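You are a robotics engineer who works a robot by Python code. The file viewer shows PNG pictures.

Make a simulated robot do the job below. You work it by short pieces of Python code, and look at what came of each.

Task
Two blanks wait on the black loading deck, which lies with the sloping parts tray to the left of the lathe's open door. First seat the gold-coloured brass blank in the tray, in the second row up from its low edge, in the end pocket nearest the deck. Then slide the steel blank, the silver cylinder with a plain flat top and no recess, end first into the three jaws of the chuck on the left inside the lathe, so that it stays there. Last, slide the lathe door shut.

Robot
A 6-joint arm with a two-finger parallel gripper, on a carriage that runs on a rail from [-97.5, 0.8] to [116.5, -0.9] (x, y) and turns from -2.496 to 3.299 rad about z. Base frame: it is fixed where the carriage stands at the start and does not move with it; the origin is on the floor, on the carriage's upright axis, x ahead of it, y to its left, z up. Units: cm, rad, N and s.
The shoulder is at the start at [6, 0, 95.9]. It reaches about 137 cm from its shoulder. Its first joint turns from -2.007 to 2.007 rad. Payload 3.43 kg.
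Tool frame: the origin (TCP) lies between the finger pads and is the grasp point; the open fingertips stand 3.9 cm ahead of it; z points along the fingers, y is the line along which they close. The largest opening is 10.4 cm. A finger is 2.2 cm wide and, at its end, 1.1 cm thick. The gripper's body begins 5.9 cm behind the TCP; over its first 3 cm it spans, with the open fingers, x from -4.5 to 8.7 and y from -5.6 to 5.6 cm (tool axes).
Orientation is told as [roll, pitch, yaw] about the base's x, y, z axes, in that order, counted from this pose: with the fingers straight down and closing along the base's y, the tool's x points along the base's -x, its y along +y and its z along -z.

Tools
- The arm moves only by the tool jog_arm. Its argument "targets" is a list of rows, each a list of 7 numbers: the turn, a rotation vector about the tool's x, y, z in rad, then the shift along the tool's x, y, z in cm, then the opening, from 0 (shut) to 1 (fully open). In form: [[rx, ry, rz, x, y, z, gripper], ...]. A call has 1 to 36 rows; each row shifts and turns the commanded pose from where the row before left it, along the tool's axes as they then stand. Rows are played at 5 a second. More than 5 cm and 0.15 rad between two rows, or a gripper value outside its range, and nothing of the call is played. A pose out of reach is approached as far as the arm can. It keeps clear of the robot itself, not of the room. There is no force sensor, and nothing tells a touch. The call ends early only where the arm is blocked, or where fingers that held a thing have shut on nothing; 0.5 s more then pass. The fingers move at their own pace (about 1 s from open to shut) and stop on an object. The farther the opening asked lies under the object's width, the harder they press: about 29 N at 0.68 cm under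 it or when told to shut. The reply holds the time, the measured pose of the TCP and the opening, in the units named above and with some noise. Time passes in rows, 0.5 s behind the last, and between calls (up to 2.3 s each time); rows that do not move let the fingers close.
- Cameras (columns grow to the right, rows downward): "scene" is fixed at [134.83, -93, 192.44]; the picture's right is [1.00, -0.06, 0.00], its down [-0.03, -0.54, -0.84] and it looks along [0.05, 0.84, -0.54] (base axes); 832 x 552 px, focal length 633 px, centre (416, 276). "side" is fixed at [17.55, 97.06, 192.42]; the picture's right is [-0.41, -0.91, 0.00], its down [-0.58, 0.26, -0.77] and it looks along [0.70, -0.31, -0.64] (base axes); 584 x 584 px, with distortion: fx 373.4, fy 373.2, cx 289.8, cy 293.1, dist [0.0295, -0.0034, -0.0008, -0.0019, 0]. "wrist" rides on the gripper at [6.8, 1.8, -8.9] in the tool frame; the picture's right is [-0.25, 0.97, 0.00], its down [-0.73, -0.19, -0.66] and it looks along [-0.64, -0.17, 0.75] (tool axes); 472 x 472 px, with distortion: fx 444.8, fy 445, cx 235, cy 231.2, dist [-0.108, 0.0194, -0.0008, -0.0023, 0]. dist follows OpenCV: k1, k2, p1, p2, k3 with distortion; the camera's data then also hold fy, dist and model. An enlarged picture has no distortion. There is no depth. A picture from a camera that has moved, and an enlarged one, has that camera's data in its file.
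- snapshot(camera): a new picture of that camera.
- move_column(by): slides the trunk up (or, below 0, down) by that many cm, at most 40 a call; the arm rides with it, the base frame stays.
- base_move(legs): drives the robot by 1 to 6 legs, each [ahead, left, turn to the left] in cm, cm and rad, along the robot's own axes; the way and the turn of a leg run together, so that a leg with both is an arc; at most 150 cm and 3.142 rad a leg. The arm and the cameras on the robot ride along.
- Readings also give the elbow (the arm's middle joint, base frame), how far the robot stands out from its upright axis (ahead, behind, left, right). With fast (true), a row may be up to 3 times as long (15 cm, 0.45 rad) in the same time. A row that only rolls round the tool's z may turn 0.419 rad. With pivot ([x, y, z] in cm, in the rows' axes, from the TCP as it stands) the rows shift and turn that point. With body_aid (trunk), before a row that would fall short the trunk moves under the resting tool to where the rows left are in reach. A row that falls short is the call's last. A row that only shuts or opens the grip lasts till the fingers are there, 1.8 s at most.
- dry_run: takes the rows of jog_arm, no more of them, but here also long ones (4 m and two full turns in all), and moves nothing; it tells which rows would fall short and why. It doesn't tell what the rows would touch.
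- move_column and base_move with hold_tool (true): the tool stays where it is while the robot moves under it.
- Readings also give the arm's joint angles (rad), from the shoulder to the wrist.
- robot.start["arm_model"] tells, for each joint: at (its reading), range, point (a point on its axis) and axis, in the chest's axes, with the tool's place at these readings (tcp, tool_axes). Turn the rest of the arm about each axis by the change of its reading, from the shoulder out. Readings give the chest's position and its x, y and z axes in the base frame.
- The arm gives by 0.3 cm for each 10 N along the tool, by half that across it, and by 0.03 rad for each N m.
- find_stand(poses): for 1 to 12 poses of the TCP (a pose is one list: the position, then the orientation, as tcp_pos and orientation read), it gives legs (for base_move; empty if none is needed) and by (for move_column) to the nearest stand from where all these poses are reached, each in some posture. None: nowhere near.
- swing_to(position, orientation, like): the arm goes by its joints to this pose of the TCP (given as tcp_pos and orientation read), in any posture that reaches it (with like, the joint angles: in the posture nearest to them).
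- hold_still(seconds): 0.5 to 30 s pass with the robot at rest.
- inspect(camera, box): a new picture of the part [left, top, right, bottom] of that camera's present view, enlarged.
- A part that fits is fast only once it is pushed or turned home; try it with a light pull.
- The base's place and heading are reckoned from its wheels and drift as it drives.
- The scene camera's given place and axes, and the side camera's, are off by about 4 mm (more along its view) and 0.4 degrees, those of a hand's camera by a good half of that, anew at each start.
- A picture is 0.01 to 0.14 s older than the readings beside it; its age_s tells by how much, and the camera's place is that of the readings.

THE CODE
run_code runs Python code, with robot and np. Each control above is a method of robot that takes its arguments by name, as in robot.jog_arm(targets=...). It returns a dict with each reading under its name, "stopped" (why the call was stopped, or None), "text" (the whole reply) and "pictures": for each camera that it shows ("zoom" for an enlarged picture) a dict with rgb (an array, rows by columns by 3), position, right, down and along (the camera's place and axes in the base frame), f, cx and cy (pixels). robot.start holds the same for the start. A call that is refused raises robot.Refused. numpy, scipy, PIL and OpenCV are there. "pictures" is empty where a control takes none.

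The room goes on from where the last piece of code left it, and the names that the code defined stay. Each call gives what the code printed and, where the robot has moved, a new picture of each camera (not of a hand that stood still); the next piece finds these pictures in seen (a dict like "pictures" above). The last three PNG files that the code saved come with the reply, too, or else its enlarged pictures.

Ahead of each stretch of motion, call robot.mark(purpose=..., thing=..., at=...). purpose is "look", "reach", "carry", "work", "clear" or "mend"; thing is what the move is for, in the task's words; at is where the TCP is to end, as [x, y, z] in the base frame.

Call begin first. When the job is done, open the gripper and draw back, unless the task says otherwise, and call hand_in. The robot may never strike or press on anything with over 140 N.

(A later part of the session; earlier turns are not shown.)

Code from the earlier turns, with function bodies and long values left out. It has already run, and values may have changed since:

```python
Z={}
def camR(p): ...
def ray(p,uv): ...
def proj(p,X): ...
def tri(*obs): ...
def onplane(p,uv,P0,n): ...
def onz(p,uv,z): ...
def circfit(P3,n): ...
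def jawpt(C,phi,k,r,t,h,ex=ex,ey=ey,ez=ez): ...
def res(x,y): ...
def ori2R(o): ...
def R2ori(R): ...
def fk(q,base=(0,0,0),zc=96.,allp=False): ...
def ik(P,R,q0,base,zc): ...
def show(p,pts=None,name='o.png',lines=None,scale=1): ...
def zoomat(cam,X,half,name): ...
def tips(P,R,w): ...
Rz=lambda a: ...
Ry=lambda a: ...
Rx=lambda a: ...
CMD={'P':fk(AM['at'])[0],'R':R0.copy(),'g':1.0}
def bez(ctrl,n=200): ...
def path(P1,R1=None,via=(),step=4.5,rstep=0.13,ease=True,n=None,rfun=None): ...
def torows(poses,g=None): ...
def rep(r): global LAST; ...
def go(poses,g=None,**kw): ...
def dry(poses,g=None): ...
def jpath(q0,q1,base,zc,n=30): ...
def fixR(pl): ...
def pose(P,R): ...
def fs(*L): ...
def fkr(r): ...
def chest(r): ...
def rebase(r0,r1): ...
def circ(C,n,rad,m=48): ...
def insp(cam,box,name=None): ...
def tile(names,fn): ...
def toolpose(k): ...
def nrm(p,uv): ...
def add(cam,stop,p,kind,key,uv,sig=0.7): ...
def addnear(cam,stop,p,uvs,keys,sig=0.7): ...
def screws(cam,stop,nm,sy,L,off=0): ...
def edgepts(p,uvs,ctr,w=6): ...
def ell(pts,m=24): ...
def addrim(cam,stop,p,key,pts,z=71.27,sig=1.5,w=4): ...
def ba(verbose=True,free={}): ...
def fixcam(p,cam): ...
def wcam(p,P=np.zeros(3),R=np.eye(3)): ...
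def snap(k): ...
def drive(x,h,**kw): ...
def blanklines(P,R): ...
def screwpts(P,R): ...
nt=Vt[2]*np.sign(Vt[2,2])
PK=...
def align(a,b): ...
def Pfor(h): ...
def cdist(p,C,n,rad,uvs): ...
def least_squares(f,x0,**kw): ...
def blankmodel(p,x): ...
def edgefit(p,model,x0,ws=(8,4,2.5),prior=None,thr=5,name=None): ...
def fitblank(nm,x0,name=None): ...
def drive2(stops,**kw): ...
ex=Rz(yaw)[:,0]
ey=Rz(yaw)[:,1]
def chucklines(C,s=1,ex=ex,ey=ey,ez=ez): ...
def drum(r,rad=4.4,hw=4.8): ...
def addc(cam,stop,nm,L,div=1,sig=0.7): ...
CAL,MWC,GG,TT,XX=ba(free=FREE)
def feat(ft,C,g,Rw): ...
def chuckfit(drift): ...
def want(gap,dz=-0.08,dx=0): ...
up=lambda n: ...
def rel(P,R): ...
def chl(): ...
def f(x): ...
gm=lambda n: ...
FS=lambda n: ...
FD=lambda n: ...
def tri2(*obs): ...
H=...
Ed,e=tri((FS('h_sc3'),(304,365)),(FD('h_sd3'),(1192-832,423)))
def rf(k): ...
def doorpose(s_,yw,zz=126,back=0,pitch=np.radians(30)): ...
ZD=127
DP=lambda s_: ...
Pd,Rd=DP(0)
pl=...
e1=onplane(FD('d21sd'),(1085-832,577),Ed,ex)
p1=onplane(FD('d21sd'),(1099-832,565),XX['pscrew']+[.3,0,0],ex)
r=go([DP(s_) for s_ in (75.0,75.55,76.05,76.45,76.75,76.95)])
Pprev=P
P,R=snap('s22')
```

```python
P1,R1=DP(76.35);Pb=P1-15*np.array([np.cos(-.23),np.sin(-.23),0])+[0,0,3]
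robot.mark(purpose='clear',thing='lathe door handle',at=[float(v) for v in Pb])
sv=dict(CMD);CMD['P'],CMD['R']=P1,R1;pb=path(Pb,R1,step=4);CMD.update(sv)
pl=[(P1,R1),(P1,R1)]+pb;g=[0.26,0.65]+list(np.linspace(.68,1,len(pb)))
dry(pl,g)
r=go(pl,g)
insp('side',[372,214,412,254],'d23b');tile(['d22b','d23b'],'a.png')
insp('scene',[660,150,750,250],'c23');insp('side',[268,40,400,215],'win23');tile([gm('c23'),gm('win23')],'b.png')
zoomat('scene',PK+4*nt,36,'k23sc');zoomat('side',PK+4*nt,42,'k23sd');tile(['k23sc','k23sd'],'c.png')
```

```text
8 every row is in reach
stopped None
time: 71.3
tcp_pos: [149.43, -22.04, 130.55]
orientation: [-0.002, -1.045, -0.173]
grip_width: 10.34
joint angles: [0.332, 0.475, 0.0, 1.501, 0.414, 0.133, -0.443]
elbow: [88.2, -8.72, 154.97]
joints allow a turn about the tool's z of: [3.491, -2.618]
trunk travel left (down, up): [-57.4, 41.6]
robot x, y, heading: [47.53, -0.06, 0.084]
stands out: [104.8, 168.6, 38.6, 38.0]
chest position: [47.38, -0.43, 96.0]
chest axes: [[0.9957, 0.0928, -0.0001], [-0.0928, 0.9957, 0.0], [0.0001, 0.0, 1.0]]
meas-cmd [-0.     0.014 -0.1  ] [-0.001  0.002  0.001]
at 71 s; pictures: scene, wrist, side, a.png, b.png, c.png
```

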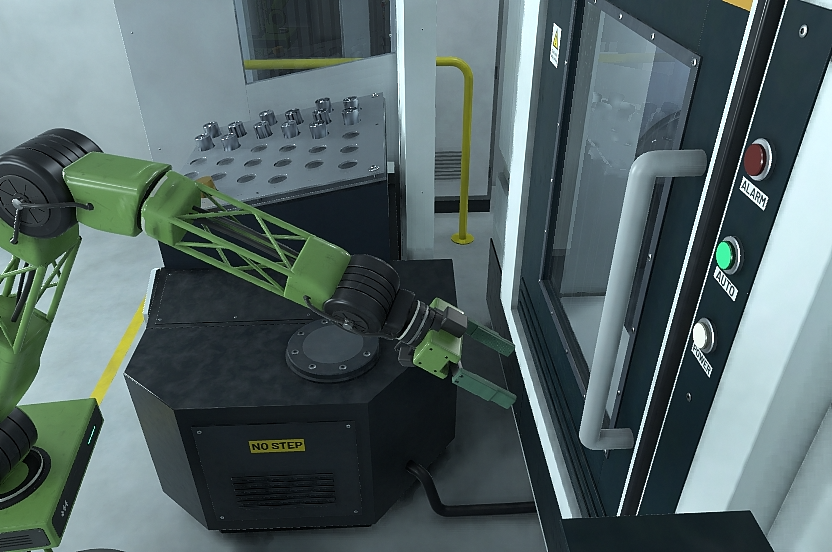

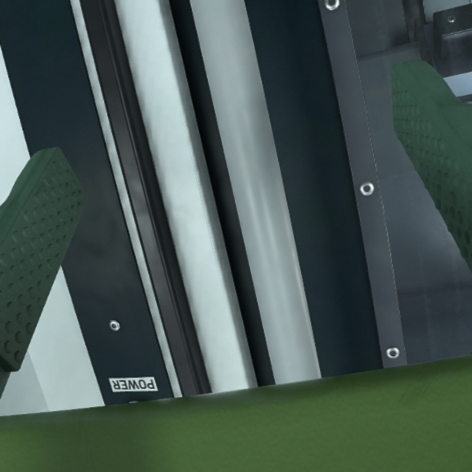

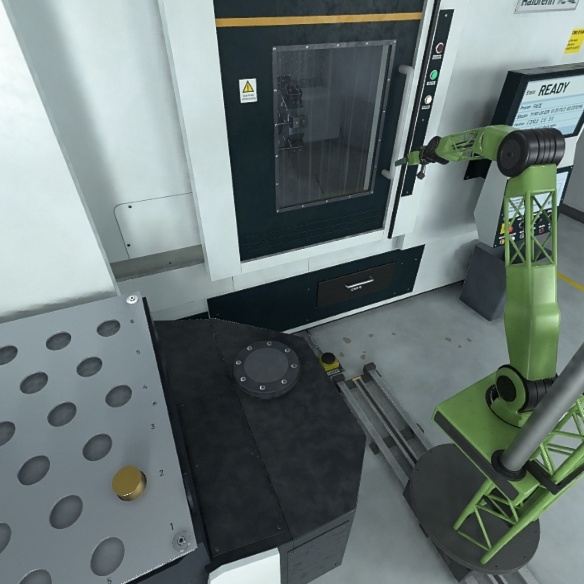

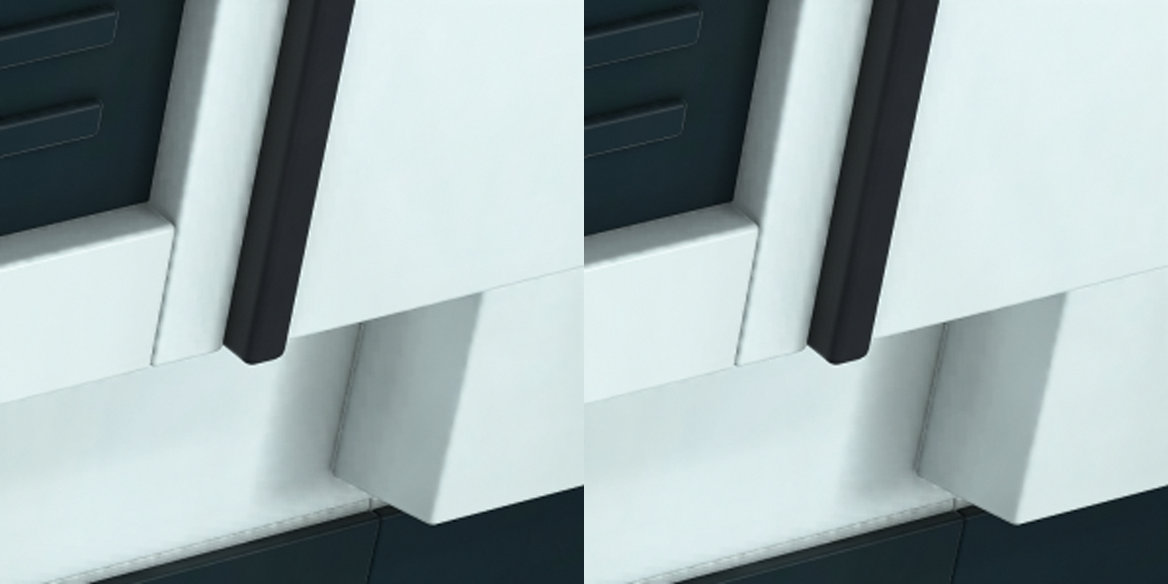

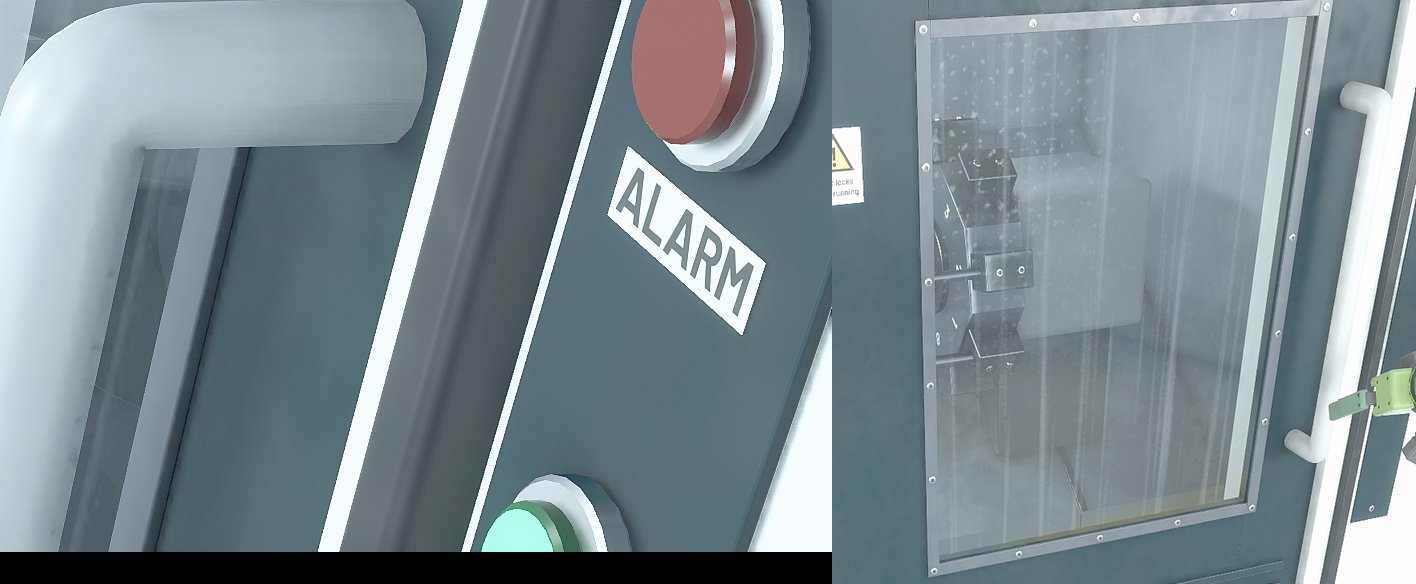

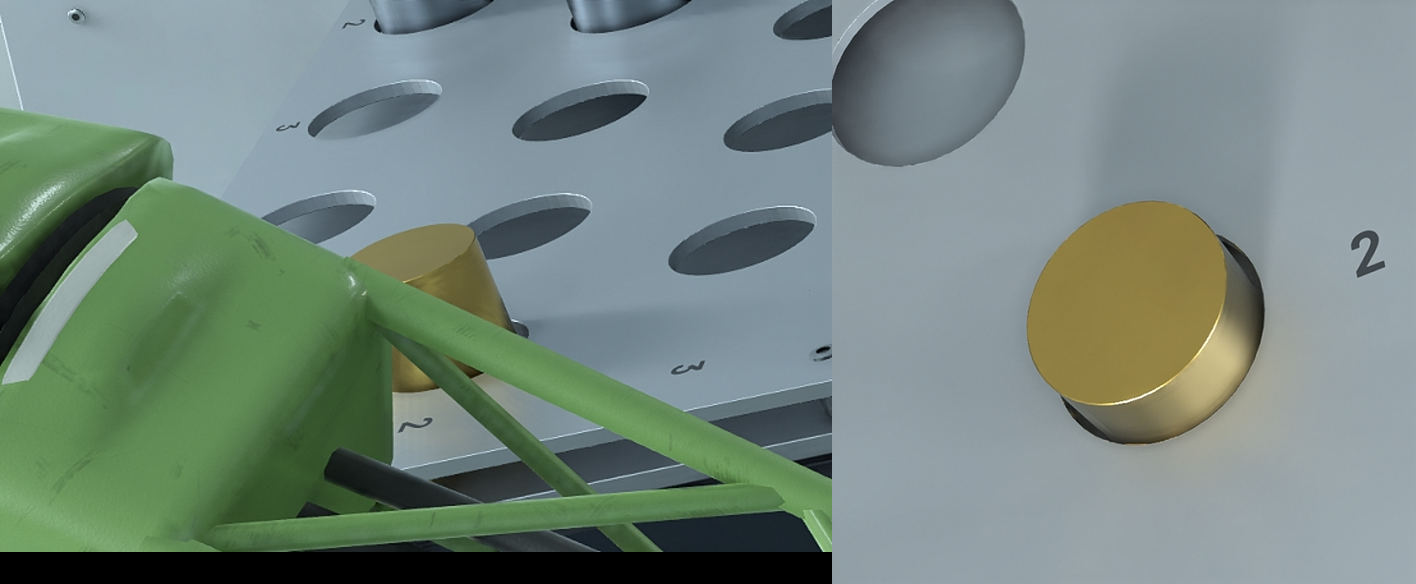

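Request:
hand_in()

```text
Handed in.
```

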